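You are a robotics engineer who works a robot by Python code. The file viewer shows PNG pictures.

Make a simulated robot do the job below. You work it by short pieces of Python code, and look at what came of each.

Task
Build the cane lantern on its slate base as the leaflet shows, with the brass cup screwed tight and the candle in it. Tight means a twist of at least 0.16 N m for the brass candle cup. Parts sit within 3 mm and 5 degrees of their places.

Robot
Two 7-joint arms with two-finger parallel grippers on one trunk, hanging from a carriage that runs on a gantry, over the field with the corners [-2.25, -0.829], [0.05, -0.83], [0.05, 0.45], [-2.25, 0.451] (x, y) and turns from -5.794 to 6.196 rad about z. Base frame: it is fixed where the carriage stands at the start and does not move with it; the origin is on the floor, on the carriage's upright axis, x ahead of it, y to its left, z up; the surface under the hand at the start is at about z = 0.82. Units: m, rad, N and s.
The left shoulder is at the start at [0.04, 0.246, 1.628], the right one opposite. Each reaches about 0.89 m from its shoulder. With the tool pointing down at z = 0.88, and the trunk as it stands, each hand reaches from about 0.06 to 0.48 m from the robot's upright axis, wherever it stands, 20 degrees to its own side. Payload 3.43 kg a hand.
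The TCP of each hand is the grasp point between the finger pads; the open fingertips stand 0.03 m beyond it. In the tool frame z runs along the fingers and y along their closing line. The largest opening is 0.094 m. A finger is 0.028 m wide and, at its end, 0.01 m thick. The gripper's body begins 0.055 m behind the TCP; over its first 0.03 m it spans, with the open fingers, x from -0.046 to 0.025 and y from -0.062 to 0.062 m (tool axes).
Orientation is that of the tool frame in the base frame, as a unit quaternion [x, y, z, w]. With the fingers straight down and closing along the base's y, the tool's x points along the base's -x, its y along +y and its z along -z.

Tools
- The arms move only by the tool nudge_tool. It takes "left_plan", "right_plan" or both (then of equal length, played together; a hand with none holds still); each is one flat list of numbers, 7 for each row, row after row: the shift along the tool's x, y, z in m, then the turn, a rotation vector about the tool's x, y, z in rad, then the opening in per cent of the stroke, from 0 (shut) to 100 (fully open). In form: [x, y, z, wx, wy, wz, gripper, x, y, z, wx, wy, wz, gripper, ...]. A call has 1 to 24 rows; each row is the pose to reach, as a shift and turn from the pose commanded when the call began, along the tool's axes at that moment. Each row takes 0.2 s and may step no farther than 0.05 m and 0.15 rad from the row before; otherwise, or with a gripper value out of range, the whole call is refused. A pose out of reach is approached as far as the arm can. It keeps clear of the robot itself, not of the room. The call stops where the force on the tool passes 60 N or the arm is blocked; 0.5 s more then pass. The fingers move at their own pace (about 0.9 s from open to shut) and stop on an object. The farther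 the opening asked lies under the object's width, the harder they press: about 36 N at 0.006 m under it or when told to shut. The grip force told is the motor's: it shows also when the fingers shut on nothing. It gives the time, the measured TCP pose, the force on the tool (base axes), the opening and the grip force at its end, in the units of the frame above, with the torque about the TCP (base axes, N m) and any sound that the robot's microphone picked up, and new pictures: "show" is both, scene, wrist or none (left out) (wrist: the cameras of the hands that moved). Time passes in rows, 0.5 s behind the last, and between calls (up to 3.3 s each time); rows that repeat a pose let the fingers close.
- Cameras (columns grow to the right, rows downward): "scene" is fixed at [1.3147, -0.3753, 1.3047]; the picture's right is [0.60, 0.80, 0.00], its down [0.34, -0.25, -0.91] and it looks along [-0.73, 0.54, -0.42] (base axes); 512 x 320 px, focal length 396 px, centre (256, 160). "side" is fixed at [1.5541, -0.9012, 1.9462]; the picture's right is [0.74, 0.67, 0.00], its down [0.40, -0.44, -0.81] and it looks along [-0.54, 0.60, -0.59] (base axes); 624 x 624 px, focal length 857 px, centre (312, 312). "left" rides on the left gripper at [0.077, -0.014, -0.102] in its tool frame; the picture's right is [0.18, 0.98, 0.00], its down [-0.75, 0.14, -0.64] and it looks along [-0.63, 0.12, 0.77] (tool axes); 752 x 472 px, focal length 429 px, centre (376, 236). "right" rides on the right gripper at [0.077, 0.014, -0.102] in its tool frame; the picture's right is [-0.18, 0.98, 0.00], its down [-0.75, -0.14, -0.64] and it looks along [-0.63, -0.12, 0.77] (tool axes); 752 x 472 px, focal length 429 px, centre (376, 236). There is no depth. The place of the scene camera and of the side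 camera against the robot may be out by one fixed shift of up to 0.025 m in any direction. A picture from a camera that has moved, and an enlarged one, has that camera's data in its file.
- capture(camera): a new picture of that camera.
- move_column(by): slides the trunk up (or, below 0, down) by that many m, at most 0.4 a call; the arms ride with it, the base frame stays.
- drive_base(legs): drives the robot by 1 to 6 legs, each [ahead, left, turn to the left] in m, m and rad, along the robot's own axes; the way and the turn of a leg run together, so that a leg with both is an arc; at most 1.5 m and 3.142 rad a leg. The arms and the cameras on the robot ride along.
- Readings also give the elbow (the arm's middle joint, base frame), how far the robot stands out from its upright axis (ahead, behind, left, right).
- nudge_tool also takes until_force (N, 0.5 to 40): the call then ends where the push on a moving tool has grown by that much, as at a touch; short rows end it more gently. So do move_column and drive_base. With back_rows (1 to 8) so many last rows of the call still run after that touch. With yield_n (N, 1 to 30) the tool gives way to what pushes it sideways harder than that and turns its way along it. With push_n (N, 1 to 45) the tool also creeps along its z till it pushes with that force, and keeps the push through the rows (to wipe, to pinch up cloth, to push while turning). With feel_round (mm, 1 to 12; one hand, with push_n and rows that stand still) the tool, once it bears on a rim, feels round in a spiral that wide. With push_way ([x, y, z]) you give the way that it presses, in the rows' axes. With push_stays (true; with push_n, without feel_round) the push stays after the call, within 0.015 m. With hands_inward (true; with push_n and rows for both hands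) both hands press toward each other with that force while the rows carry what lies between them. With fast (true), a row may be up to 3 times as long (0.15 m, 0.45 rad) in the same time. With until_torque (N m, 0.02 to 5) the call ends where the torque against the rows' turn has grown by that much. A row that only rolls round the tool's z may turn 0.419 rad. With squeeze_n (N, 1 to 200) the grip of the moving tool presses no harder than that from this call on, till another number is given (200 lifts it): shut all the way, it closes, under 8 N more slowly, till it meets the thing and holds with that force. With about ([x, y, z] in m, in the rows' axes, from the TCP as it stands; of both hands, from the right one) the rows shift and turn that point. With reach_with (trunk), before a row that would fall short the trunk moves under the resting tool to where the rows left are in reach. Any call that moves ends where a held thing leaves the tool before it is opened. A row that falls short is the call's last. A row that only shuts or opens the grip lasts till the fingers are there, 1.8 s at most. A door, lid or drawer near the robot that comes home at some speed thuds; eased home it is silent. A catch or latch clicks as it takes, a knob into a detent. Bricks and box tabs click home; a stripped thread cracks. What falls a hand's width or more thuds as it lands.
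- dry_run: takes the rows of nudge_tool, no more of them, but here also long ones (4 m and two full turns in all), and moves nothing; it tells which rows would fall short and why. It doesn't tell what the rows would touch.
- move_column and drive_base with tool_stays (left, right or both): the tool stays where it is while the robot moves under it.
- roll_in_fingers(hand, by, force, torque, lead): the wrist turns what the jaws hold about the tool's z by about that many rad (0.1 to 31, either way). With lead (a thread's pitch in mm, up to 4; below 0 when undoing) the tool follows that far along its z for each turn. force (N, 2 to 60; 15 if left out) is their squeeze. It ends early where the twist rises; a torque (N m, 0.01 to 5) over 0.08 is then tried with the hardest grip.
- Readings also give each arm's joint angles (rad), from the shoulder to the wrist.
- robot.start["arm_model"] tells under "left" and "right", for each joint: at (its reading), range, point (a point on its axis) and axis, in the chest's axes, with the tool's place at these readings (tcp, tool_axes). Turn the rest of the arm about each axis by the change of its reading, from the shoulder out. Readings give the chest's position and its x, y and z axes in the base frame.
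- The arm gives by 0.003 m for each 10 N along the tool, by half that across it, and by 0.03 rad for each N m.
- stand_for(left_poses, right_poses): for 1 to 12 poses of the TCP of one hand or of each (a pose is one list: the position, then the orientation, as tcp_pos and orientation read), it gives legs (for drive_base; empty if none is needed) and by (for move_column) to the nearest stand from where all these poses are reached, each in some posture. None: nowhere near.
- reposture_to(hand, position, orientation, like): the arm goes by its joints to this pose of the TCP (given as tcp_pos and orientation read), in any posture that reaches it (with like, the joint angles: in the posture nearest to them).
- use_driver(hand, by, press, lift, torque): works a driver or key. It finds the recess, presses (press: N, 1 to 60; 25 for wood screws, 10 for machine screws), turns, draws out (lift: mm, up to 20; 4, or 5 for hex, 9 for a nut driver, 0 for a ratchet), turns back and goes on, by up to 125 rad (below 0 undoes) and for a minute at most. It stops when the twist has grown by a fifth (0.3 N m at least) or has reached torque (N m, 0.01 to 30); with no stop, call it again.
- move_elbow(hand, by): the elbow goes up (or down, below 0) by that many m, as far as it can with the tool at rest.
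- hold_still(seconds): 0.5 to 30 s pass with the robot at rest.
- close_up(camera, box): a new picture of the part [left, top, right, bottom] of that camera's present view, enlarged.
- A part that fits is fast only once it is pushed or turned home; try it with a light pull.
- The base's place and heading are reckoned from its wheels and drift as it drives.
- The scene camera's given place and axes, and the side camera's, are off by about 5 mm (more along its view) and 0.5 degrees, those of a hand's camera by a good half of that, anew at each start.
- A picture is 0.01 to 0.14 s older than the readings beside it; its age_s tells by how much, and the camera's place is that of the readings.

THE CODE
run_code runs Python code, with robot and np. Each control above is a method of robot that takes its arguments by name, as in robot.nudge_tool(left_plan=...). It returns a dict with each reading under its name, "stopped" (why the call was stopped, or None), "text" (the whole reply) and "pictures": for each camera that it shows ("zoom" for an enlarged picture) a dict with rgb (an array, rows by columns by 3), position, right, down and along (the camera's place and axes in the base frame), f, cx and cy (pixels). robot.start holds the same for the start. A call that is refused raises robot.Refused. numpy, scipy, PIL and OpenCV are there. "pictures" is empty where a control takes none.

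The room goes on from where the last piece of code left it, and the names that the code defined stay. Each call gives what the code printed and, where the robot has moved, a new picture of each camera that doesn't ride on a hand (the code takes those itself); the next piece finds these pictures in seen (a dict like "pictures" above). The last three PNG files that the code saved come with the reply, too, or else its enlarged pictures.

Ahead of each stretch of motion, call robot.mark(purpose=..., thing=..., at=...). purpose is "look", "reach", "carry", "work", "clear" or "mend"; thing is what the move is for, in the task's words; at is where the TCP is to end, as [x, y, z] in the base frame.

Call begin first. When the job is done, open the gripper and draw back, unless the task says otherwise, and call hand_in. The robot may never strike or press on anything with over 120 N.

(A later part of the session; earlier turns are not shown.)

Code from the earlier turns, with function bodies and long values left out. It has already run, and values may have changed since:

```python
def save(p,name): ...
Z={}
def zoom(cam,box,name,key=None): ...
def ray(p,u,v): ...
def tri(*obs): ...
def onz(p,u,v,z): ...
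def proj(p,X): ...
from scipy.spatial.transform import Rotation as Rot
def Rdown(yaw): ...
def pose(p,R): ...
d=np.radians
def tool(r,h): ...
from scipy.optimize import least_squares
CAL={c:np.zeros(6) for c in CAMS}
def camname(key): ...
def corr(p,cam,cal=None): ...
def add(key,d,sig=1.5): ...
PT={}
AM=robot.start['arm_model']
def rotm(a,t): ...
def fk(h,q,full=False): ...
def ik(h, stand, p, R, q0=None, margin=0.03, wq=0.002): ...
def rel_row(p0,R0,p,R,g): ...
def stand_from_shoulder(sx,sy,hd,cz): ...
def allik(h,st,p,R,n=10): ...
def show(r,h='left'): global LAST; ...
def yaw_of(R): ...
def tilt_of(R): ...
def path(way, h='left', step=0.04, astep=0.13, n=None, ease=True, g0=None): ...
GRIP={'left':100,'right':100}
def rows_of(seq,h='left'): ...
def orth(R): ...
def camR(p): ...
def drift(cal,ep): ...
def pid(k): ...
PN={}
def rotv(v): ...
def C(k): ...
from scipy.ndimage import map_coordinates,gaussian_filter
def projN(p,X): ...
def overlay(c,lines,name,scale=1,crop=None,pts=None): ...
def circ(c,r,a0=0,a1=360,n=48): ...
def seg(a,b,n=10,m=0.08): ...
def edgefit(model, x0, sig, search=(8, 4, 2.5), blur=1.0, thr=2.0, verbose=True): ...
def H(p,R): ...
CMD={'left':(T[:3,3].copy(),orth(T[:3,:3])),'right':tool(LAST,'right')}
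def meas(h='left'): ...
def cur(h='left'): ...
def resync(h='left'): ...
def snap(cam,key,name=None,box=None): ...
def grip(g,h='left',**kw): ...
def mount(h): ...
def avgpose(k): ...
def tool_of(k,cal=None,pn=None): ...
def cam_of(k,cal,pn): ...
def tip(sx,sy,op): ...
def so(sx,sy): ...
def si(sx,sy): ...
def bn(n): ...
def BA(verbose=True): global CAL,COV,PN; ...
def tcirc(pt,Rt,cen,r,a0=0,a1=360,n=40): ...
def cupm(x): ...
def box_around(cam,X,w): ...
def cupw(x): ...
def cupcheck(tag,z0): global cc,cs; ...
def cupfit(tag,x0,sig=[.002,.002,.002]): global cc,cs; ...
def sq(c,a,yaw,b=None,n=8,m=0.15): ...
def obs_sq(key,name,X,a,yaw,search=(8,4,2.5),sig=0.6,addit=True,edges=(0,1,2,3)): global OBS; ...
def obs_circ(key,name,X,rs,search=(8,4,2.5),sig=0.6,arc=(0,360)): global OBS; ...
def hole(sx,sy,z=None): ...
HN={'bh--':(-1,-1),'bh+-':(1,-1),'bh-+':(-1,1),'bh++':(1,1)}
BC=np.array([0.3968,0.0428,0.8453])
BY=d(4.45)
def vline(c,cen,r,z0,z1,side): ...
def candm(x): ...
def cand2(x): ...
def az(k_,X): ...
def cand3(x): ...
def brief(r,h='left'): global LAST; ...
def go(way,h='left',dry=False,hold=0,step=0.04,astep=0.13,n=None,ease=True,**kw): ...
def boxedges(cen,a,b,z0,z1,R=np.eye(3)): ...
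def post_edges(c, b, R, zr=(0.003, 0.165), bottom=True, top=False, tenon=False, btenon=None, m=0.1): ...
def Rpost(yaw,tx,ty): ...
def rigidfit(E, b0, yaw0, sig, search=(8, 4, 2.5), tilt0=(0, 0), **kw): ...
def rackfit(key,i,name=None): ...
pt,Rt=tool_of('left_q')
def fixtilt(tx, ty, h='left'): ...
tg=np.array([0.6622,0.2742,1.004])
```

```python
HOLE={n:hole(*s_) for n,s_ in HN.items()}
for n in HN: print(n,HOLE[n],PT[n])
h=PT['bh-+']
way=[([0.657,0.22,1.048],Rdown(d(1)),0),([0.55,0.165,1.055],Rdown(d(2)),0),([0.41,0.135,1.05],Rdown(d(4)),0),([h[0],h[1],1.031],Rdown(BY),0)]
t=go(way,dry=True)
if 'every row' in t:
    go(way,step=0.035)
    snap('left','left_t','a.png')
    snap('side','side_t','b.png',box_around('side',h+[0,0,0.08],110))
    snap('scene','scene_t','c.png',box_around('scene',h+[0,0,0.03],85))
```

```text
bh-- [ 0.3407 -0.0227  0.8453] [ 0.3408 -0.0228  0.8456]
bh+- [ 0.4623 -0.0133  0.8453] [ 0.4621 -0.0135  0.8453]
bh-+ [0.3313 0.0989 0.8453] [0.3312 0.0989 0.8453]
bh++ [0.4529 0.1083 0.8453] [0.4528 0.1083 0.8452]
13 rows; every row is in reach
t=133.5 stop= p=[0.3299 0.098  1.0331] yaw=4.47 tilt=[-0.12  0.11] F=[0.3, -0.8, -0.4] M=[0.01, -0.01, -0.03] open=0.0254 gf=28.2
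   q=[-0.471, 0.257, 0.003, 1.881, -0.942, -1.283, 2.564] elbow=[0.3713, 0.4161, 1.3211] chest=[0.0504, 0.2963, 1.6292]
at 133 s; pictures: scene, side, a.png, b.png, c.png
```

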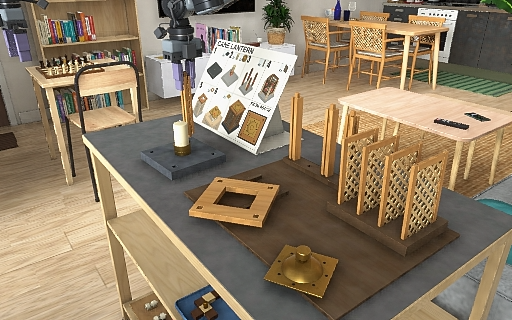

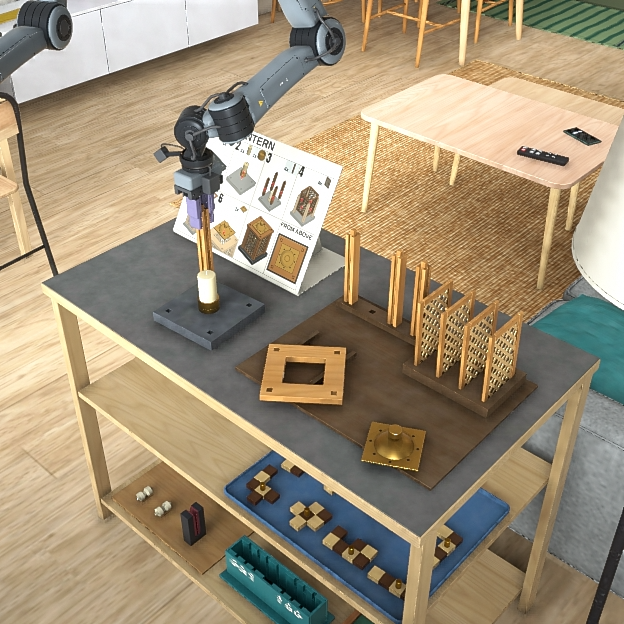

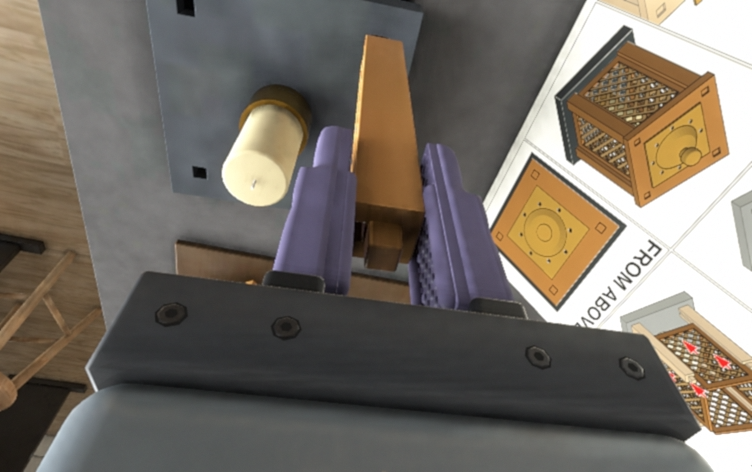

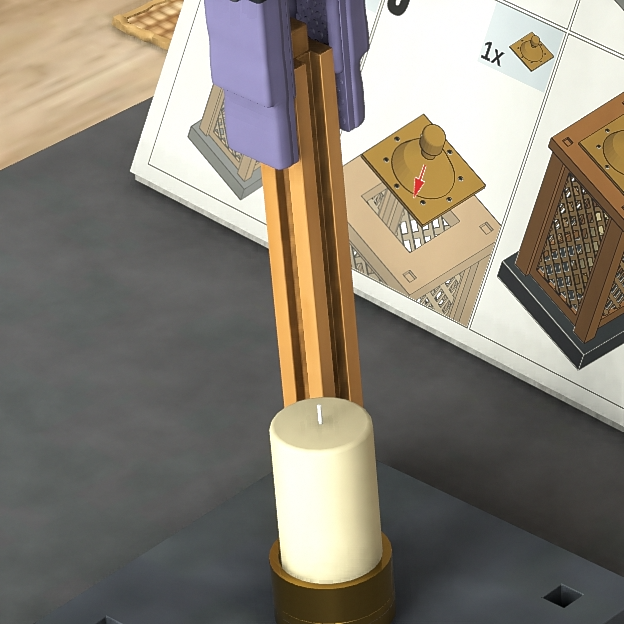

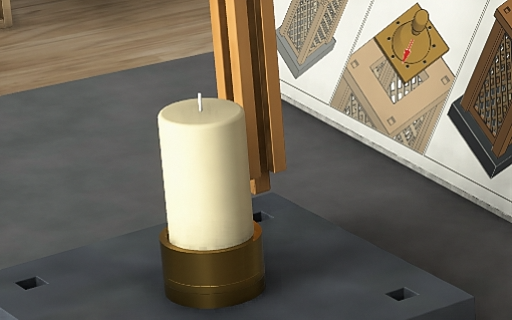

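```python
def base_edges(a,which=(0,1,2,3)): return [L for i,L in enumerate(sq(BC,a,BY,n=40,m=0.03)) if i in which]
xs=[]
for k in('side_q','scene_base','left_m3','left_o2'):
    c=C(k);x=edgefit(lambda x:[(c,L) for L in sq([x[0],x[1],BC[2]],x[2],x[3],n=40,m=0.03)],[*BC[:2],0.168,BY],[.002,.002,.003,.01],search=(5,3,2))
def set_pn(key,e): PN[pid(key)]=np.array(e)
def localize(keys,world_edges,search=(8,4,2.5),name=None,sig=[.0008]*3+[.0015]*3):
    i=pid(keys[0]);PN.setdefault(i,np.zeros(6))
    def mdl(x):
        pn={i:x};out=[]
        for k in keys:
            c=cam_of(k,CAL,pn);out+=[(c,L) for L in world_edges]
        return out
    x=edgefit(mdl,np.zeros(6),sig,search=search);PN[i]=x
    if name: overlay(C(keys[0]),world_edges,name)
snap('left','left_t2',None,[130,0,450,201])
snap('left','left_t3',None,[320,0,450,82])
BASE_A=0.168
WE=[L for n in('bh--','bh+-') for L in sq(HOLE[n],0.0107,BY)]+base_edges(BASE_A,(0,3))+[base_edges(BASE_A,(2,))[0][-14:]]+[base_edges(BASE_A,(1,))[0][:8]]
localize(['left_t2'],WE,name='a.png')
print(tool_of('left_t'),cur()[0])
```

```text
fit [0.3968 0.0432 0.1692 0.0753] n 139 med 0.48 sd [0.0883 0.0743 0.1205 1.2787]
fit [0.3969 0.0434 0.1694 0.0752] n 150 med 0.26 sd [0.1809 0.1199 0.2061 1.9827]
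fit [0.3968 0.0428 0.1693 0.0771] n 99 med 0.05 sd [0.0674 0.0758 0.129  0.6841]
fit [0.3968 0.0426 0.1696 0.0808] n 33 med 0.24 sd [0.0886 0.172  0.1803 1.9595]
fit [ 0.0007 -0.0027 -0.0011  0.0121 -0.0051  0.0001] n 114 med 0.63 sd [0.4454 1.4677 0.7124 7.1507 2.0982 1.0514]
(array([0.3298, 0.0959, 1.0318]), array([[-0.9969, -0.0783,  0.0029],
       [-0.0782,  0.9968,  0.0137],
       [-0.0039,  0.0135, -0.9999]])) [0.3312 0.0989 1.031 ]
at 133 s; pictures: a.png
```

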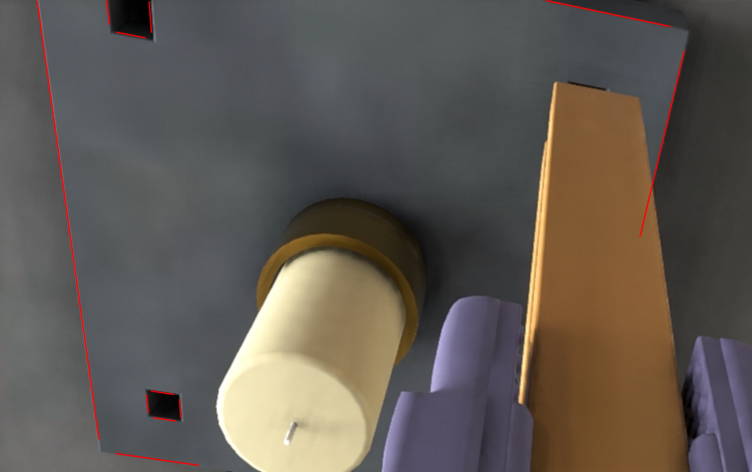

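```python
def edgefit(model,x0,sig,search=(8,4,2.5),blur=1.0,thr=2.0,verbose=True,w=0.7):
    x=np.array(x0,float);x0=x.copy();ims={}
    for s in search:
        T=[]
        for c,L in model(x):
            if id(c['rgb']) not in ims: ims[id(c['rgb'])]=[gaussian_filter(c['rgb'][...,i].astype(float),blur) for i in range(3)]
            im=ims[id(c['rgb'])];uv=projN(c,L);tg=np.gradient(uv,axis=0);tg/=np.linalg.norm(tg,axis=1)[:,None]+1e-12;nr=np.stack([-tg[:,1],tg[:,0]],1)
            ts=np.arange(-s-0.5,s+0.51,0.25);prof=0
            for o in(-1.5,0,1.5):
                q=uv[:,None]+nr[:,None]*ts[None,:,None]+tg[:,None]*o-0.5
                prof=prof+np.stack([map_coordinates(i,[q[...,1],q[...,0]],order=1,mode='nearest') for i in im],-1)/3
            g=np.linalg.norm(prof[:,4:]-prof[:,:-4],axis=-1);tt=ts[2:-2]
            j=(g*np.exp(-0.5*(tt/(1.2*s))**2)).argmax(1);ar=np.arange(len(j));gm=g[ar,j]
            H_,W=im[0].shape
            ok=(gm>thr)&(j>0)&(j<len(tt)-1)&(uv[:,0]>2)&(uv[:,0]<W-2)&(uv[:,1]>2)&(uv[:,1]<H_-2)
            T.append((uv+nr*tt[j][:,None],nr,ok))
        fs=max(0.8,s/4)
        def raw(y): return np.concatenate([(((projN(c,L)-t)*nr).sum(1))[ok] for (c,L),(t,nr,ok) in zip(model(y),T)])
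        def f(y):
            r=raw(y);return np.concatenate([w*np.sign(r)*fs*np.sqrt(np.log1p((r/fs)**2)),(y-x0)/np.array(sig)])
        sol=least_squares(f,x,x_scale=np.array(sig));x=sol.x
    rr=raw(x)
    if verbose: print('fit',x,'n',len(rr),'med',np.median(np.abs(rr)).round(2),'sd',(np.sqrt(np.diag(np.linalg.inv(sol.jac.T@sol.jac)))*1000).round(2))
    return x
BASE_A=0.1694
WE=[L for n in('bh--','bh+-') for L in sq(HOLE[n],0.0107,BY)]+base_edges(BASE_A,(0,3))+[base_edges(BASE_A,(2,))[0][-8:]]+[base_edges(BASE_A,(1,))[0][:8]]
localize(['left_t2'],WE)
pt,Rt=tool_of('left_t');print(pt,tilt_of(Rt),yaw_of(Rt),cur()[0])
b=pt+Rt@[0,0,0.1635]
E=post_edges(C('left_t2'),b,Rpost(BY,0,0),zr=(0.003,0.125))+post_edges(C('left_t3'),b,Rpost(BY,0,0),zr=(0.003,0.05))+post_edges(C('side_t'),b,Rpost(BY,0,0),zr=(0.035,0.125),bottom=False)
E+=[e for e in post_edges(C('scene_t'),b,Rpost(BY,0,0),zr=(0.003,0.08)) if projN(e[0],e[1])[:,0].min()>248]
x,E=rigidfit(E,b,BY,[.002,.002,.0015,.01,.01,.01],search=(10,5,3))
tipw=x[:3]+Rpost(*x[3:])@[0,0,-0.013];print('tenon end - hole',(tipw-HOLE['bh-+'])*1000,'yaw',np.degrees(x[3]),'lean',np.degrees(x[4:]))
def ov(E,key,name,scale=1,crop=None,extra=[]):
    overlay(C(key),[L for c_,L in E if c_['rgb'] is Z[key]['rgb']]+extra,name,scale,crop)
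ov(E,'left_t3','a.png',1,None,sq(HOLE['bh-+'],0.0107,BY));ov(E,'side_t','b.png',2,[200,120,420,450]);ov(E,'scene_t','c.png',3,[180,0,330,240],sq(HOLE['bh-+'],0.0107,BY))
```

```text
fit [ 0.0006 -0.     -0.      0.0002 -0.0004  0.0001] n 113 med 0.21 sd [0.24 0.29 0.28 1.35 1.16 0.73]
[0.3297 0.0986 1.0329] [-0.107   0.1083] 4.485766126272381 [0.3312 0.0989 1.031 ]
fit [ 0.3308  0.0998  0.8704  0.0879  0.005  -0.0058] n 126 med 0.25 sd [0.1  0.08 0.37 3.79 2.   1.2 ]
tenon end - hole [-0.5181  1.0265 12.136 ] yaw 5.038363807175132 lean [ 0.2849 -0.3318]
at 133 s; pictures: a.png, b.png, c.png
```

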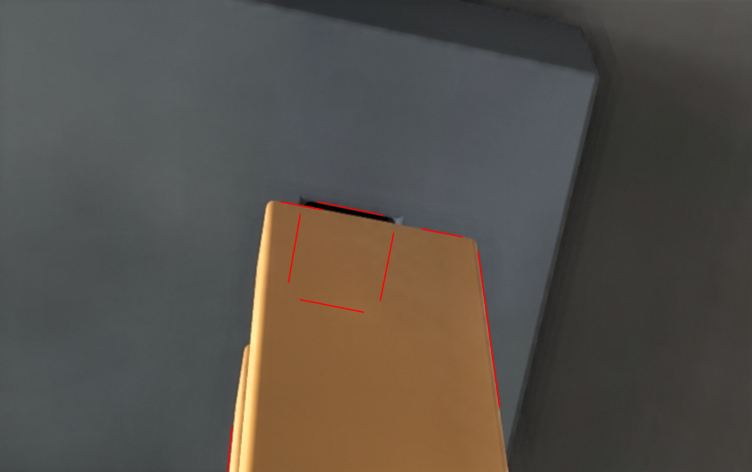

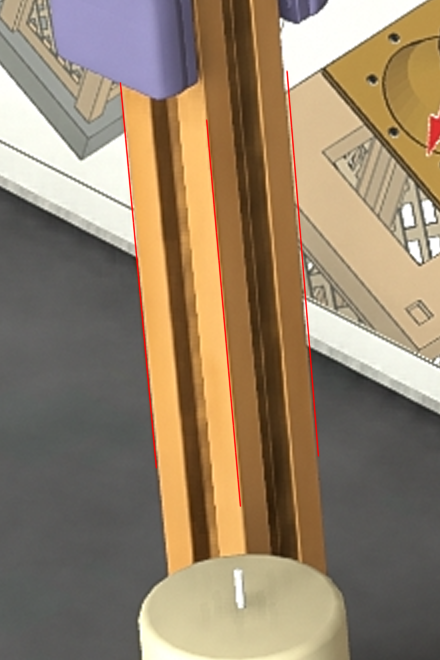

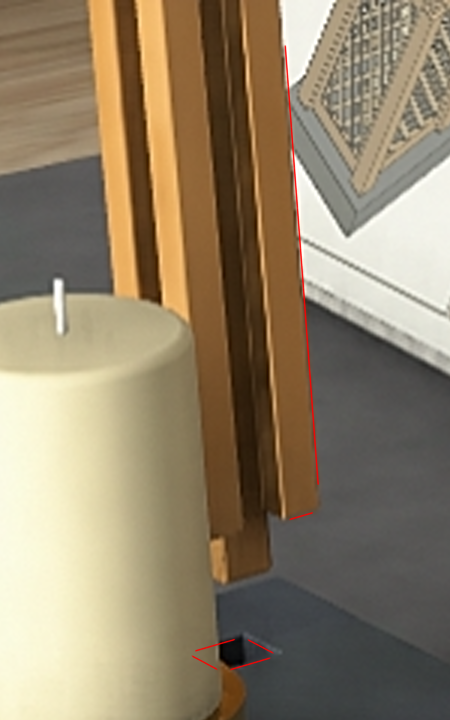

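```python
p,R=cur();p=p+[0.0004,-0.0010,0]
r=go([(p+[0,0,-0.006],R,0),(p+[0,0,-0.029],R,0)],step=0.002,ease=False,until_force=5)
print('shoulder over slate',(0.8704-0.8453-(1.0329-meas()[0][2]))*1000)
snap('left','left_u','a.png',[320,0,450,82]);snap('scene','scene_u','c.png',box_around('scene',h+[0,0,0.03],85))
```

```text
t=136.9 stop=stopped in row 15 (left hand): the force on the tool changed by as much as was asked; the commanded pose now l p=[0.3302 0.0968 1.0095] yaw=4.47 tilt=[-0.12  0.22] F=[0.6, -0.2, -0.5] M=[-0.01, 0.01, -0.01] open=0.0254 gf=27.8
   q=[-0.449, 0.33, -0.094, 1.808, -0.801, -1.213, 2.527] elbow=[0.3903, 0.4103, 1.3255] chest=[0.0504, 0.2963, 1.6291]
shoulder over slate 1.7000000000000348
at 137 s; pictures: scene, side, a.png, c.png
```

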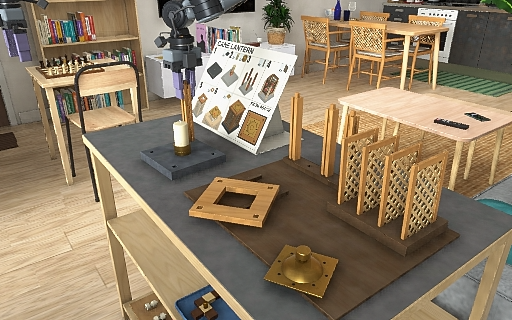

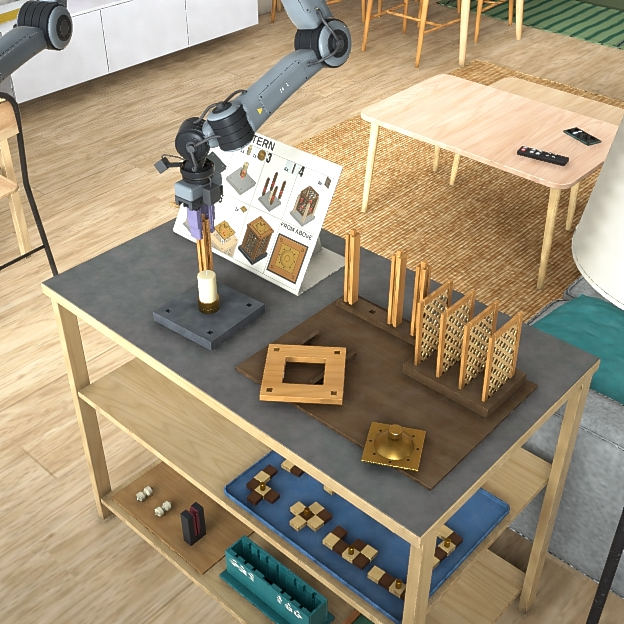

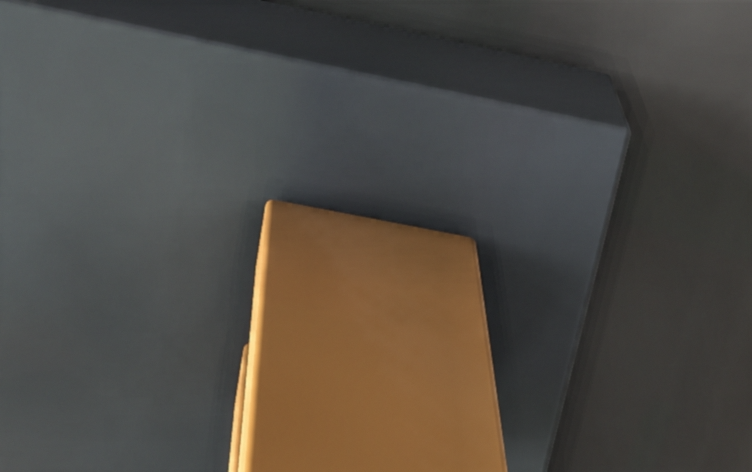

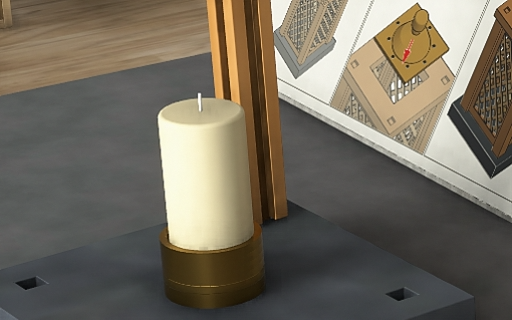

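```python
robot.mark(purpose='work',thing='post',at=[0.331,0.099,1.008])
def press(F,nrows=4):
    r=robot.nudge_tool(left_plan=[0,0,0,0,0,0,GRIP['left']]*nrows,push_n=F);brief(r);CMD['left']=(np.array([*CMD['left'][0][:2],meas()[0][2]]),CMD['left'][1]);return r
press(12)
snap('scene','scene_v',None,box_around('scene',h+[0,0,0.03],85));snap('left','left_v','a.png',[320,0,450,82])
for k in('scene_u','scene_v'):
    E=[e for e in post_edges(C(k),h,Rpost(BY,0,0),zr=(0.003,0.08)) if projN(e[0],e[1])[:,0].min()>262]
    x,E=rigidfit(E,h,BY,[1e-4,1e-4,.003,1e-3,.01,.01],search=(5,3))
ov(E,'scene_v','b.png',4,[220,140,320,240])
```

```text
t=138.0 stop= p=[0.3317 0.0968 1.0085] yaw=4.36 tilt=[0. 0.] F=[0.7, 0.5, 8.6] M=[-0.02, -0.02, -0.01] open=0.0254 gf=28.3
   q=[-0.449, 0.337, -0.103, 1.806, -0.785, -1.208, 2.522] elbow=[0.393, 0.4099, 1.3264] chest=[0.0506, 0.2962, 1.6291]
    ['left_mean force: [-0.08, 1.09, 10.15]']
fit [ 0.3312  0.0989  0.847   0.0777 -0.0045 -0.0088] n 16 med 0.35 sd [0.1  0.1  0.39 1.   9.14 5.89]
fit [ 0.3312  0.0989  0.8464  0.0777 -0.0054 -0.0106] n 16 med 0.26 sd [0.1  0.1  0.4  1.   9.15 5.97]
at 138 s; pictures: scene, side, a.png, b.png
```

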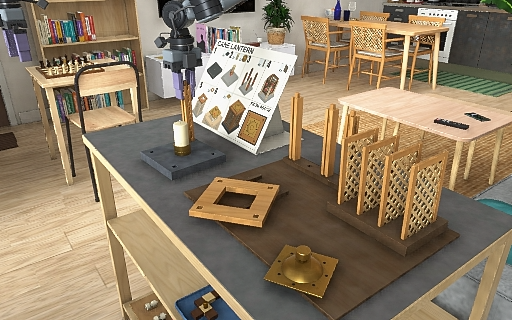

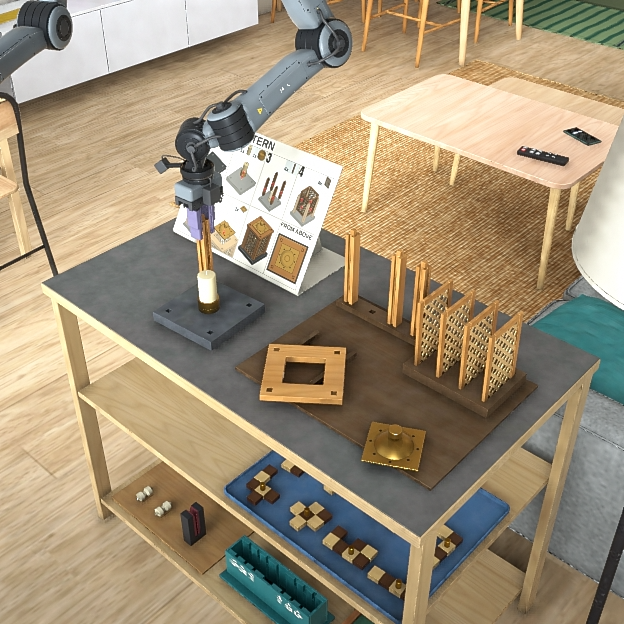

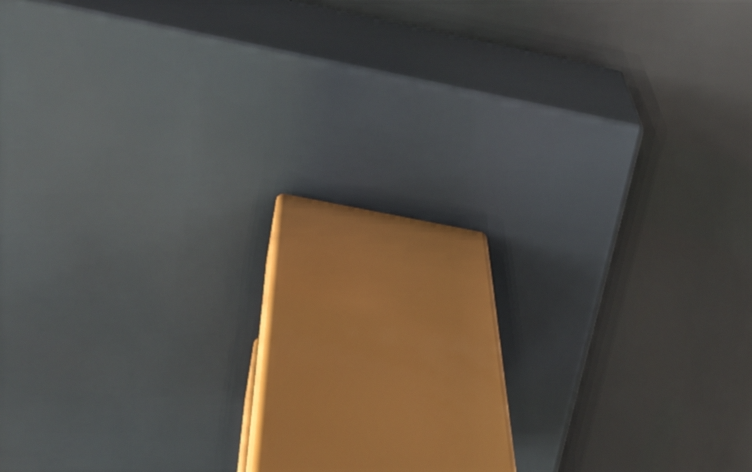

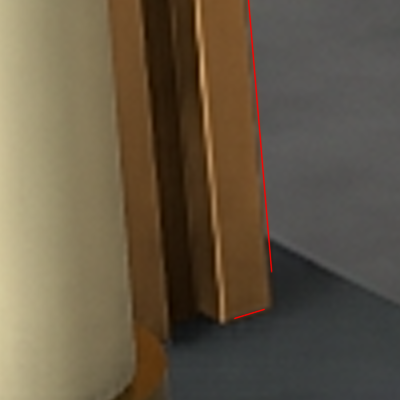

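```python
p,R=cur()
robot.mark(purpose='clear',thing='post',at=[0.335,0.10,1.075])
grip(38)
robot.mark(purpose='reach',thing='post',at=[0.781,0.2735,1.004])
way=[(p+[0,0,0.052],R,38),([0.38,0.12,1.085],Rdown(d(-5)),38),([0.62,0.22,1.09],Rdown(d(-55)),38),([0.781,0.2735,1.064],Rdown(d(-90)),38)]
t=go(way,dry=True)
if 'every row' in t:
    go(way)
    snap('left','left_w','a.png');snap('left','left_w2',None,[260,0,520,200])
    x=rackfit('left_w2',3,'b.png')
    pt,Rt=tool_of('left_w');print(pt,cur()[0],tilt_of(Rt),yaw_of(Rt))
    snap('side','side_w',None,box_around('side',h+[0,0,0.12],104));snap('scene','scene_w',None,box_around('scene',h+[0,0,0.12],120))
    E=sum([post_edges(C(k),h+[0,0,0.002],Rpost(BY,0,0),zr=(0.07,0.165),bottom=False,top=True,tenon=True) for k in('side_w','scene_w')],[])
    x,E=rigidfit(E,h+[0,0,0.002],BY,[3e-4,3e-4,.003,.03,.02,.02],search=(6,3,2));ov(E,'side_w','c.png',2,[200,50,420,400])
```

```text
t=140.0 stop= p=[0.3309 0.0976 1.0108] yaw=4.47 tilt=[0. 0.] F=[-0.3, -0.5, 0.6] M=[0.03, -0.01, -0.01] open=0.0351 gf=0.1
   q=[-0.452, 0.33, -0.093, 1.813, -0.796, -1.215, 2.524] elbow=[0.3886, 0.413, 1.3258] chest=[0.0504, 0.2962, 1.6292]
    ['left_mean force: [-0.09, -0.19, -0.04]']
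17 rows; every row is in reach
t=141.9 stop= p=[0.3816 0.1197 1.0802] yaw=-5.62 tilt=[0.01 0.11] F=[0.8, 0.0, 0.4] M=[0.03, 0.02, 0.04] open=0.0351 gf=0.1
   q=[-0.433, -0.199, 0.572, 2.016, -1.288, -1.492, 2.039] elbow=[0.2324, 0.3958, 1.3114] chest=[0.0505, 0.2963, 1.6291]
    ["left hand out of reach, approached as far as the arm can: row 4 (row 4: the arm would meet the robot's body; short by 0.007 m and 0.017 rad)"]
numpy/_core/fromnumeric.py:3860: RuntimeWarning: Mean of empty slice.
  return _methods._mean(a, axis=axis, dtype=dtype,
numpy/_core/_methods.py:144: RuntimeWarning: invalid value encountered in scalar divide
  ret = ret.dtype.type(ret / rcount)
fit [0.781  0.2735 0.841  0.     0.     0.    ] n 0 med nan sd [ 4.   4.   1.  20.   0.1  0.1]
[0.381 0.12  1.08 ] [0.3816 0.1197 1.0802] [0.0599 0.122 ] -5.658567547785974
fit [ 0.3312  0.0989  0.8459  0.0943  0.005  -0.0013] n 173 med 0.43 sd [0.27 0.25 0.31 8.61 3.22 2.68]
at 142 s; pictures: scene, side, a.png, b.png, c.png
```

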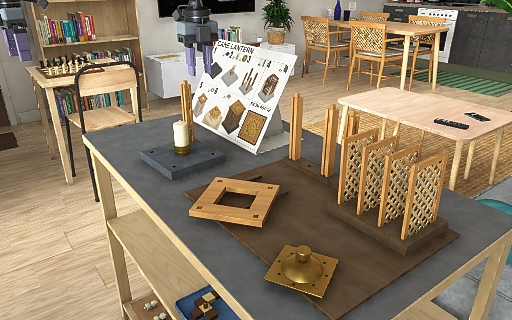

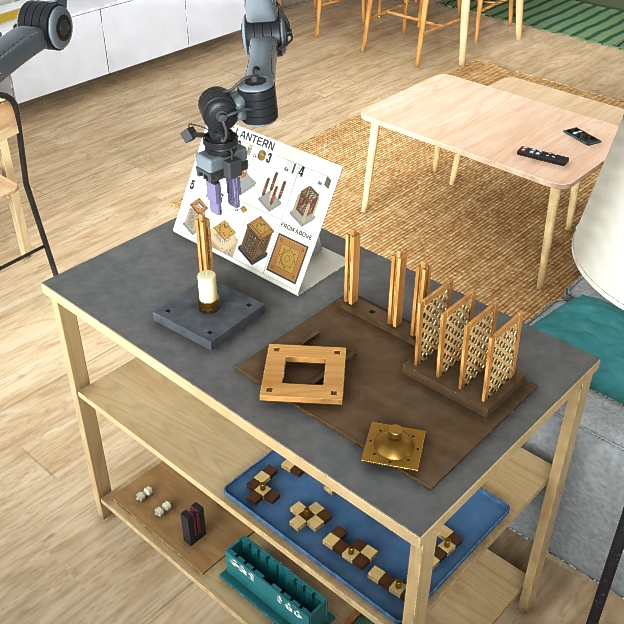

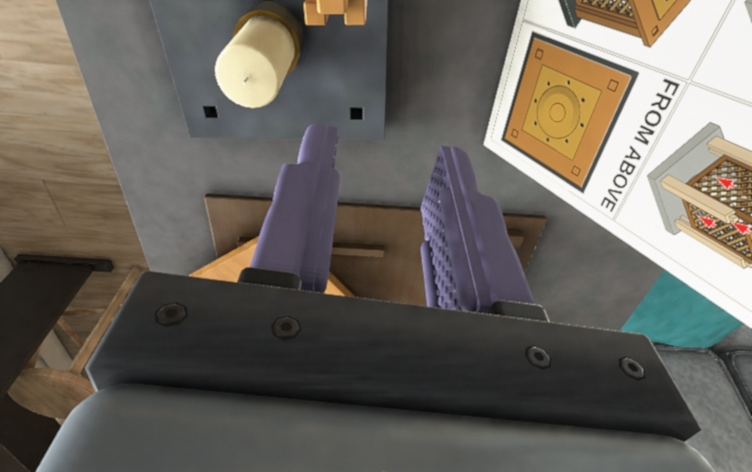

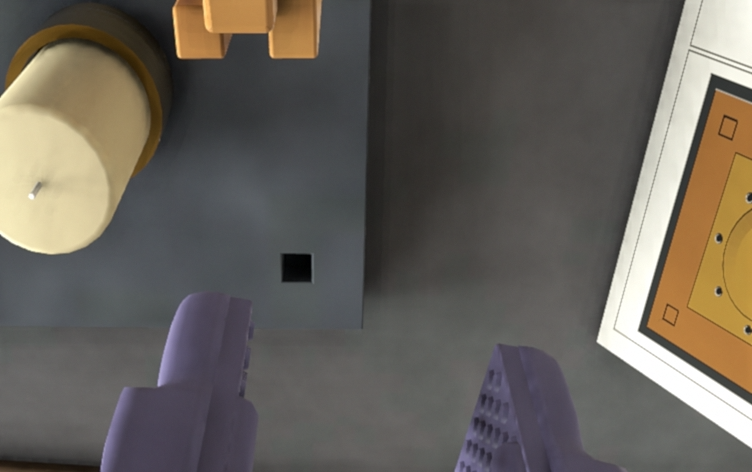

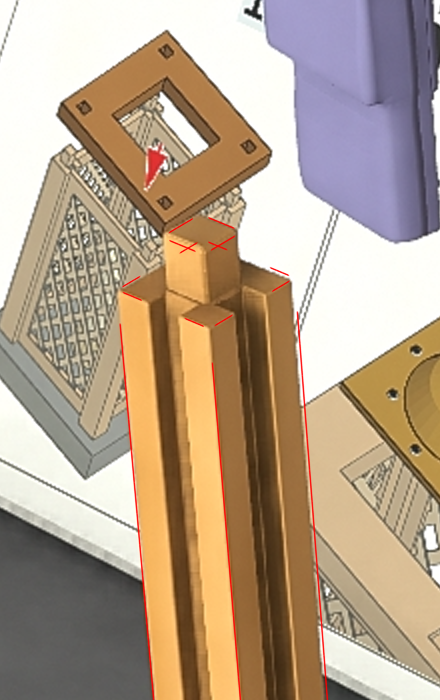

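```python
pt,Rt=tool_of('left_w');CMD['left']=(pt.copy(),Rt.copy())
def stand_now():
    c=LAST['chest position'];return (c[0],c[1],LAST['robot x, y, heading'][2],c[2])
def qnow(): return np.array(LAST['left_joint angles'])
def family(p,R,st=None,n=14,h='left'):
    st=st or stand_now();rg=np.array(AM[h]['range']);out=[]
    for q3 in np.linspace(-2.2,1.8,n):
        for q7 in(-2,0,2):
            q0=np.array([-0.3*q3,0.5+0.3*abs(q3),q3,1.6,-0.5,-0.9,q7]);r=ik(h,st,p,R,q0,wq=1e-3)
            if r[1]<5e-4 and r[2]<3e-3 and not any(np.abs(r[0]-o[0]).max()<0.25 for o in out): out.append(r)
    out.sort(key=lambda r:r[0][2])
    for r in out: print(r[0].round(2),'elbow',r[3][3].round(2),'margin',np.min(np.minimum(r[0]-rg[:,0],rg[:,1]-r[0])).round(2))
    return out
way=[([0.6,0.19,1.08],Rdown(d(-50)),38),([0.781,0.2735,1.064],Rdown(d(-90)),38)]
t=go(way,dry=True)
F1=family([0.781,0.2735,1.064],Rdown(d(-90)));print()
F2=family([0.341,-0.023,1.04],Rdown(BY))
```

```text
14 rows; left hand would fall short: row 1, 2, 3, 4, 5, 6, 7, 8, 9, 10, 11, 12, 13, 14 (row 1: the arm would meet the robot's body; short by 0.012 m and 0.035 rad; another posture of the arm reaches the last pose; with reach_with the robot looks for a place from which the rows are in reach)
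[ 0.66  1.51 -2.03  1.21 -0.21  0.31  1.41] elbow [0.64 0.31 1.58] margin 0.53
[ 0.28  1.52 -1.62  1.21 -0.24  0.3   1.38] elbow [0.64 0.31 1.58] margin 0.95
[-0.13  1.51 -1.16  1.2  -0.29  0.3   1.34] elbow [0.63 0.32 1.58] margin 1.02
[-0.37  1.5  -0.89  1.2  -0.32  0.29  1.31] elbow [0.63 0.33 1.58] margin 0.78
[-0.7   1.46 -0.48  1.19 -0.4   0.27  1.23] elbow [0.63 0.34 1.57] margin 0.45
[-0.84  1.22  0.1   1.12 -0.78  0.09  0.86] elbow [0.61 0.39 1.53] margin 0.32
[-0.72  1.03  0.36  1.04 -1.01 -0.14  0.59] elbow [0.58 0.41 1.49] margin 0.43
[-0.58  0.86  0.62  0.98 -1.16 -0.42  0.36] elbow [0.56 0.41 1.44] margin 0.31
[-0.44  0.71  0.89  0.94 -1.23 -0.73  0.13] elbow [0.53 0.4  1.4 ] margin 0.23
[-0.28  0.57  1.17  0.95 -1.22 -1.06 -0.14] elbow [0.5  0.37 1.37] margin 0.25
[ 0.05  0.28  1.41  1.22  0.08 -1.5  -1.62] elbow [0.42 0.28 1.31] margin 0.51

[ 1.39  0.52 -2.54  1.69 -0.53 -0.26 -2.09] elbow [0.49 0.01 1.55] margin 0.03
[ 1.07  0.75 -1.98  1.65 -0.83 -0.41 -2.37] elbow [0.54 0.08 1.49] margin 0.58
[ 0.81  0.8  -1.59  1.63 -0.97 -0.54 -2.52] elbow [0.54 0.13 1.45] margin 0.48
[ 0.53  0.78 -1.18  1.6  -1.11 -0.68 -2.68] elbow [0.53 0.17 1.41] margin 0.33
[ 0.29  0.68 -0.8   1.58 -1.22 -0.84 -2.84] elbow [0.51 0.21 1.37] margin 0.16
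[ 0.15  0.57 -0.54  1.56 -1.29 -0.98 -2.97] elbow [0.48 0.24 1.34] margin 0.03
[-0.02  0.3  -0.11  1.56 -1.33 -1.26  2.97] elbow [0.4  0.28 1.3 ] margin 0.03
[-0.2  -0.04 -0.06  1.69  0.54 -1.48  1.04] elbow [0.28 0.32 1.29] margin 0.36
[-0.22 -0.02 -0.03  1.7   0.28 -1.48  1.28] elbow [0.29 0.33 1.29] margin 0.38
[-0.2   0.03  0.09  1.69 -0.53 -1.48  1.98] elbow [0.31 0.32 1.29] margin 0.43
[ 0.02 -0.37  0.23  1.55  1.34 -1.2  -0.04] elbow [0.19 0.24 1.31] margin 0.03
at 142 s; pictures: scene, side
```

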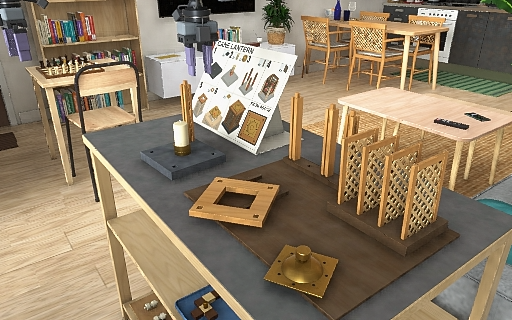

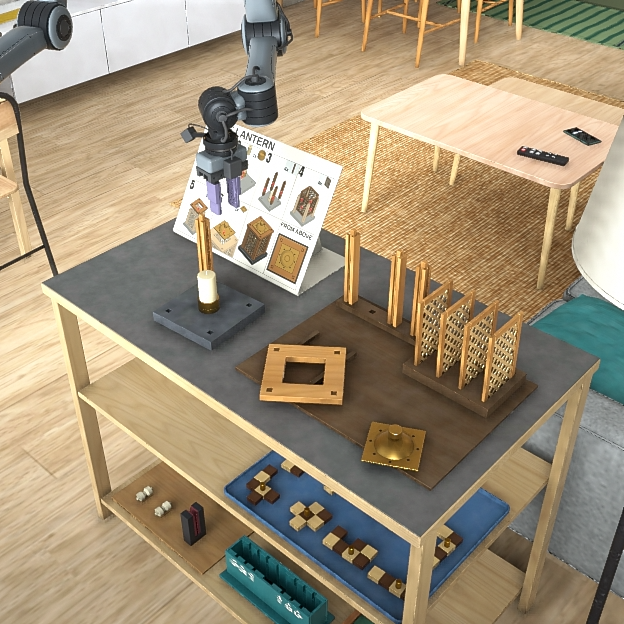

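```python
def jpath(qa,qb,st=None,n=11,h='left',held=0.03,verbose=True):
    st=st or stand_now();Rz=rotm([0,0,1],st[2]);c=np.array([st[0],st[1],st[3]]);out=[]
    for t in np.linspace(0,1,n):
        P_,R_,pts,_=fk(h,qa+(qb-qa)*t,True);P_=Rz@P_+c;R_=Rz@R_;pts=pts@Rz.T+c
        out.append((P_,R_,pts))
        if verbose: print(round(t,1),'tcp',P_.round(3),'tip',(P_+held*R_[:,2]).round(3),'tilt',np.degrees(np.arccos(-R_[2,2])).round(0),'elbow',pts[3].round(2))
    return out
for yw,q0 in((-180,[-0.37,1.5,-0.89,1.2,-0.32,0.29,-0.26]),(-180,[-0.7,1.3,-0.2,1.15,-0.6,0.15,-0.5]),(-180,[0.28,1.52,-1.62,1.21,-0.24,0.3,-0.2])):
    r=ik('left',stand_now(),[0.781,0.2735,1.066],Rdown(d(yw)),q0,wq=1e-3);print(r[0].round(2),r[1]);jpath(qnow(),r[0])
```

```text
[-0.38  1.51 -0.89  1.21 -0.31  0.29 -0.25] 2.0657333059669282e-07
0.0 tcp [0.382 0.12  1.08 ] tip [0.382 0.12  1.05 ] tilt 0.0 elbow [0.24 0.4  1.31]
0.1 tcp [0.378 0.081 1.066] tip [0.376 0.078 1.036] tilt 6.0 elbow [0.29 0.4  1.31]
0.2 tcp [0.373 0.058 1.049] tip [0.37  0.054 1.02 ] tilt 10.0 elbow [0.34 0.4  1.31]
0.3 tcp [0.373 0.053 1.028] tip [0.369 0.048 0.999] tilt 13.0 elbow [0.4  0.4  1.32]
0.4 tcp [0.384 0.063 1.004] tip [0.379 0.058 0.975] tilt 14.0 elbow [0.45 0.4  1.34]
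0.5 tcp [0.411 0.087 0.981] tip [0.405 0.082 0.952] tilt 14.0 elbow [0.49 0.39 1.37]
0.6 tcp [0.456 0.12  0.963] tip [0.451 0.116 0.934] tilt 13.0 elbow [0.53 0.38 1.4 ]
0.7 tcp [0.52  0.159 0.957] tip [0.515 0.156 0.928] tilt 11.0 elbow [0.57 0.37 1.44]
0.8 tcp [0.599 0.199 0.97 ] tip [0.596 0.198 0.94 ] tilt 8.0 elbow [0.6  0.36 1.48]
0.9 tcp [0.689 0.239 1.005] tip [0.687 0.238 0.975] tilt 4.0 elbow [0.62 0.34 1.53]
code57:7: RuntimeWarning: invalid value encountered in arccos
  if verbose: print(round(t,1),'tcp',P_.round(3),'tip',(P_+held*R_[:,2]).round(3),'tilt',np.degrees(np.arccos(-R_[2,2])).round(0),'elbow',pts[3].round(2))
1.0 tcp [0.781 0.273 1.066] tip [0.781 0.273 1.036] tilt nan elbow [0.63 0.33 1.58]
[-0.88  1.37 -0.13  1.17 -0.56  0.21 -0.48] 4.5925104037015044e-06
0.0 tcp [0.382 0.12  1.08 ] tip [0.382 0.12  1.05 ] tilt 0.0 elbow [0.24 0.4  1.31]
0.1 tcp [0.398 0.123 1.056] tip [0.397 0.122 1.026] tilt 3.0 elbow [0.28 0.42 1.32]
0.2 tcp [0.417 0.132 1.034] tip [0.416 0.131 1.004] tilt 4.0 elbow [0.33 0.43 1.32]
0.3 tcp [0.441 0.148 1.013] tip [0.439 0.147 0.984] tilt 6.0 elbow [0.38 0.45 1.34]
0.4 tcp [0.471 0.169 0.997] tip [0.468 0.168 0.967] tilt 6.0 elbow [0.43 0.45 1.36]
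0.5 tcp [0.509 0.194 0.985] tip [0.506 0.193 0.956] tilt 6.0 elbow [0.47 0.45 1.39]
0.6 tcp [0.553 0.22  0.981] tip [0.55  0.219 0.952] tilt 6.0 elbow [0.51 0.45 1.42]
0.7 tcp [0.605 0.244 0.986] tip [0.602 0.243 0.956] tilt 5.0 elbow [0.55 0.44 1.46]
0.8 tcp [0.662 0.262 1.002] tip [0.66  0.262 0.972] tilt 3.0 elbow [0.58 0.42 1.49]
0.9 tcp [0.722 0.273 1.028] tip [0.721 0.273 0.998] tilt 2.0 elbow [0.61 0.39 1.53]
1.0 tcp [0.781 0.273 1.066] tip [0.781 0.273 1.036] tilt nan elbow [0.62 0.36 1.56]
[ 0.28  1.52 -1.62  1.21 -0.25  0.3  -0.19] 3.843698940769045e-08
0.0 tcp [0.382 0.12  1.08 ] tip [0.382 0.12  1.05 ] tilt 0.0 elbow [0.24 0.4  1.31]
0.1 tcp [0.353 0.036 1.081] tip [0.351 0.031 1.052] tilt 10.0 elbow [0.29 0.38 1.3 ]
0.2 tcp [ 0.319 -0.016  1.079] tip [ 0.314 -0.023  1.051] tilt 17.0 elbow [0.34 0.36 1.3 ]
0.3 tcp [ 0.293 -0.037  1.066] tip [ 0.286 -0.045  1.038] tilt 21.0 elbow [0.4  0.34 1.31]
0.4 tcp [ 0.288 -0.033  1.04 ] tip [ 0.28  -0.041  1.012] tilt 22.0 elbow [0.45 0.32 1.32]
0.5 tcp [ 0.312 -0.011  1.008] tip [ 0.303 -0.017  0.98 ] tilt 21.0 elbow [0.5  0.3  1.35]
0.6 tcp [0.368 0.025 0.977] tip [0.36  0.02  0.948] tilt 18.0 elbow [0.54 0.29 1.39]
0.7 tcp [0.454 0.071 0.959] tip [0.447 0.068 0.93 ] tilt 14.0 elbow [0.57 0.29 1.43]
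0.8 tcp [0.56  0.127 0.965] tip [0.556 0.125 0.935] tilt 10.0 elbow [0.6  0.29 1.48]
0.9 tcp [0.674 0.194 1.   ] tip [0.672 0.193 0.97 ] tilt 5.0 elbow [0.62 0.3  1.53]
1.0 tcp [0.781 0.274 1.066] tip [0.781 0.274 1.036] tilt nan elbow [0.64 0.32 1.58]
at 142 s; pictures: none, as the robot has not moved
```

```python
res=[]
for tgt in([0.74,0.25,1.17],[0.70,0.22,1.2],[0.65,0.18,1.2],[0.6,0.15,1.16],[0.76,0.26,1.22]):
  for q0 in([-0.37,1.5,-0.89,1.4,-0.4,0.29,-0.26],[-0.7,1.3,-0.2,1.4,-0.8,0.15,-0.5],[-0.7,1.0,0.36,1.4,-1.1,-0.2,-0.9],[0,0.3,1.3,1.4,-0.3,-1.5,-2]):
    r=ik('left',stand_now(),tgt,Rdown(d(-150)),q0,wq=1e-3,margin=0.15)
    if r[1]>1e-3: continue
    J=jpath(qnow(),r[0],verbose=False,n=21)
    tips=np.array([P_+0.03*R_[:,2] for P_,R_,_ in J])
    print(tgt,r[0].round(2),'min tip z',tips[:,2].min().round(3),'at',tips[tips[:,2].argmin()].round(2),'near post',np.linalg.norm(tips-[0.331,0.099,1.027],axis=1).min().round(3))
for way in ([([0.44,0.03,1.07],Rdown(d(-30)),38),([0.62,0.1,1.07],Rdown(d(-100)),38),([0.781,0.2735,1.064],Rdown(d(-180)),38)],
            [([0.42,0.07,1.05],Rdown(d(-30)),38),([0.62,0.15,1.06],Rdown(d(-100)),38),([0.781,0.2735,1.064],Rdown(d(-180)),38)]):
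    go(way,dry=True)
```

```text
[0.74, 0.25, 1.17] [-0.18  1.88 -1.18  1.66 -0.2   0.21  0.48] min tip z 1.012 at [0.46 0.07 1.01] near post 0.059
[0.74, 0.25, 1.17] [-1.    0.93  0.86  1.51 -1.31 -0.31 -0.22] min tip z 1.022 at [0.5  0.21 1.02] near post 0.059
[0.74, 0.25, 1.17] [-0.99  0.93  0.86  1.5  -1.32 -0.32 -0.22] min tip z 1.022 at [0.5  0.21 1.02] near post 0.059
[0.74, 0.25, 1.17] [ 0.11  0.16  1.5   1.65 -0.4  -1.84 -2.28] min tip z 1.05 at [0.38 0.12 1.05] near post 0.059
[0.7, 0.22, 1.2] [-0.11  1.97 -1.14  1.85 -0.29  0.13  0.53] min tip z 1.05 at [0.38 0.12 1.05] near post 0.059
[0.65, 0.18, 1.2] [-0.12  1.95 -1.    1.97 -0.41  0.01  0.62] min tip z 1.05 at [0.38 0.12 1.05] near post 0.059
[0.6, 0.15, 1.16] [-0.19  1.77 -0.81  1.98 -0.56 -0.15  0.66] min tip z 1.05 at [0.38 0.12 1.05] near post 0.059
[0.6, 0.15, 1.16] [-0.96  1.13  0.52  1.92 -1.19 -0.39  0.36] min tip z 1.047 at [0.42 0.13 1.05] near post 0.059
[0.6, 0.15, 1.16] [-0.84  1.01  0.52  1.9  -1.31 -0.47  0.31] min tip z 1.048 at [0.42 0.13 1.05] near post 0.059
[0.6, 0.15, 1.16] [ 0.01 -0.19  1.17  1.99 -0.33 -1.83 -2.02] min tip z 1.05 at [0.38 0.12 1.05] near post 0.059
[0.76, 0.26, 1.22] [-0.07  1.99 -1.28  1.69 -0.2   0.3   0.46] min tip z 1.029 at [0.47 0.06 1.03] near post 0.059
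26 rows; every row is in reach
26 rows; every row is in reach
at 142 s; pictures: scene, side
```

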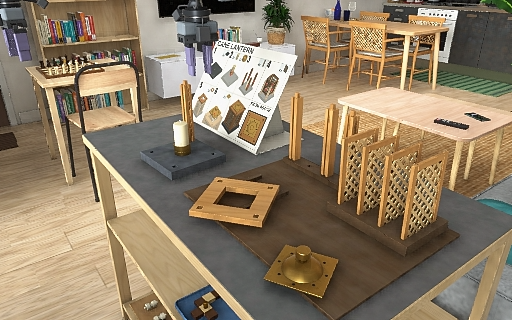

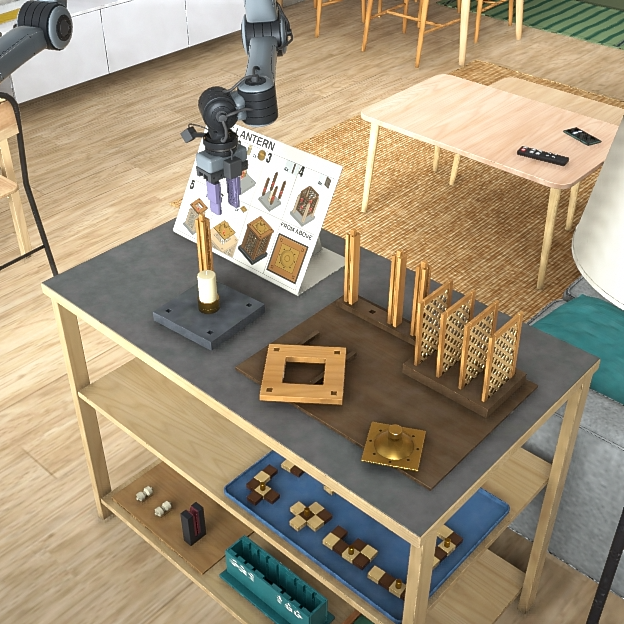

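```python
def repost(p,R,like,h='left'):
    r=robot.reposture_to(hand=h,position=list(map(float,p)),orientation=list(map(float,Rot.from_matrix(R).as_quat())),like=list(map(float,like)));brief(r,h);CMD[h]=(np.array(p,float),R);return r
tgt=[0.61,0.155,1.155];Rg=Rdown(d(-150))
r=ik('left',stand_now(),tgt,Rg,[-0.15,1.72,-0.85,1.97,-0.55,-0.15,0.66],wq=1e-3,margin=0.15);print(r[0].round(2))
J=jpath(qnow(),r[0],verbose=False,n=21);print(min((P_+0.03*R_[:,2])[2] for P_,R_,_ in J))
robot.mark(purpose='reach',thing='post',at=[0.781,0.2735,1.004])
repost(tgt,Rg,r[0])
way=[([0.74,0.245,1.10],Rdown(d(-173)),38),([0.781,0.2735,1.064],Rdown(d(-180)),38)]
t=go(way,dry=True)
if 'every row' in t:
    go(way)
    snap('left','left_w3','a.png');snap('left','left_w4',None,[260,0,520,200])
    x=rackfit('left_w4',3,'b.png')
    pt,Rt=tool_of('left_w3');print(pt,cur()[0],tilt_of(Rt),yaw_of(Rt))
```

```text
[-0.15  1.76 -0.86  1.95 -0.55 -0.14  0.63]
1.0497002384691678
t=147.1 stop= p=[0.6095 0.1549 1.1574] yaw=-149.87 tilt=[-0.03  0.11] F=[-0.7, 0.3, 0.2] M=[0.01, 0.02, 0.0] open=0.0351 gf=0.0
   q=[-0.192, 1.765, -0.826, 1.948, -0.546, -0.133, 0.635] elbow=[0.6367, 0.2974, 1.6655] chest=[0.0505, 0.2961, 1.6307]
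8 rows; every row is in reach
t=149.7 stop= p=[0.7797 0.2727 1.0672] yaw=-179.89 tilt=[-0.    0.23] F=[0.2, 0.0, 0.4] M=[-0.01, 0.0, -0.02] open=0.0351 gf=0.0
   q=[-0.307, 1.506, -0.958, 1.204, -0.323, 0.286, -0.255] elbow=[0.6327, 0.3232, 1.5791] chest=[0.0505, 0.2961, 1.6307]
fit [ 0.7803  0.2751  0.8404  0.002   0.     -0.    ] n 81 med 0.38 sd [0.3  0.09 0.61 6.46 0.1  0.1 ]
[0.7797 0.2735 1.0664] [0.781  0.2735 1.064 ] [0.0114 0.2595] -179.89994759906048
at 150 s; pictures: scene, side, a.png, b.png
```

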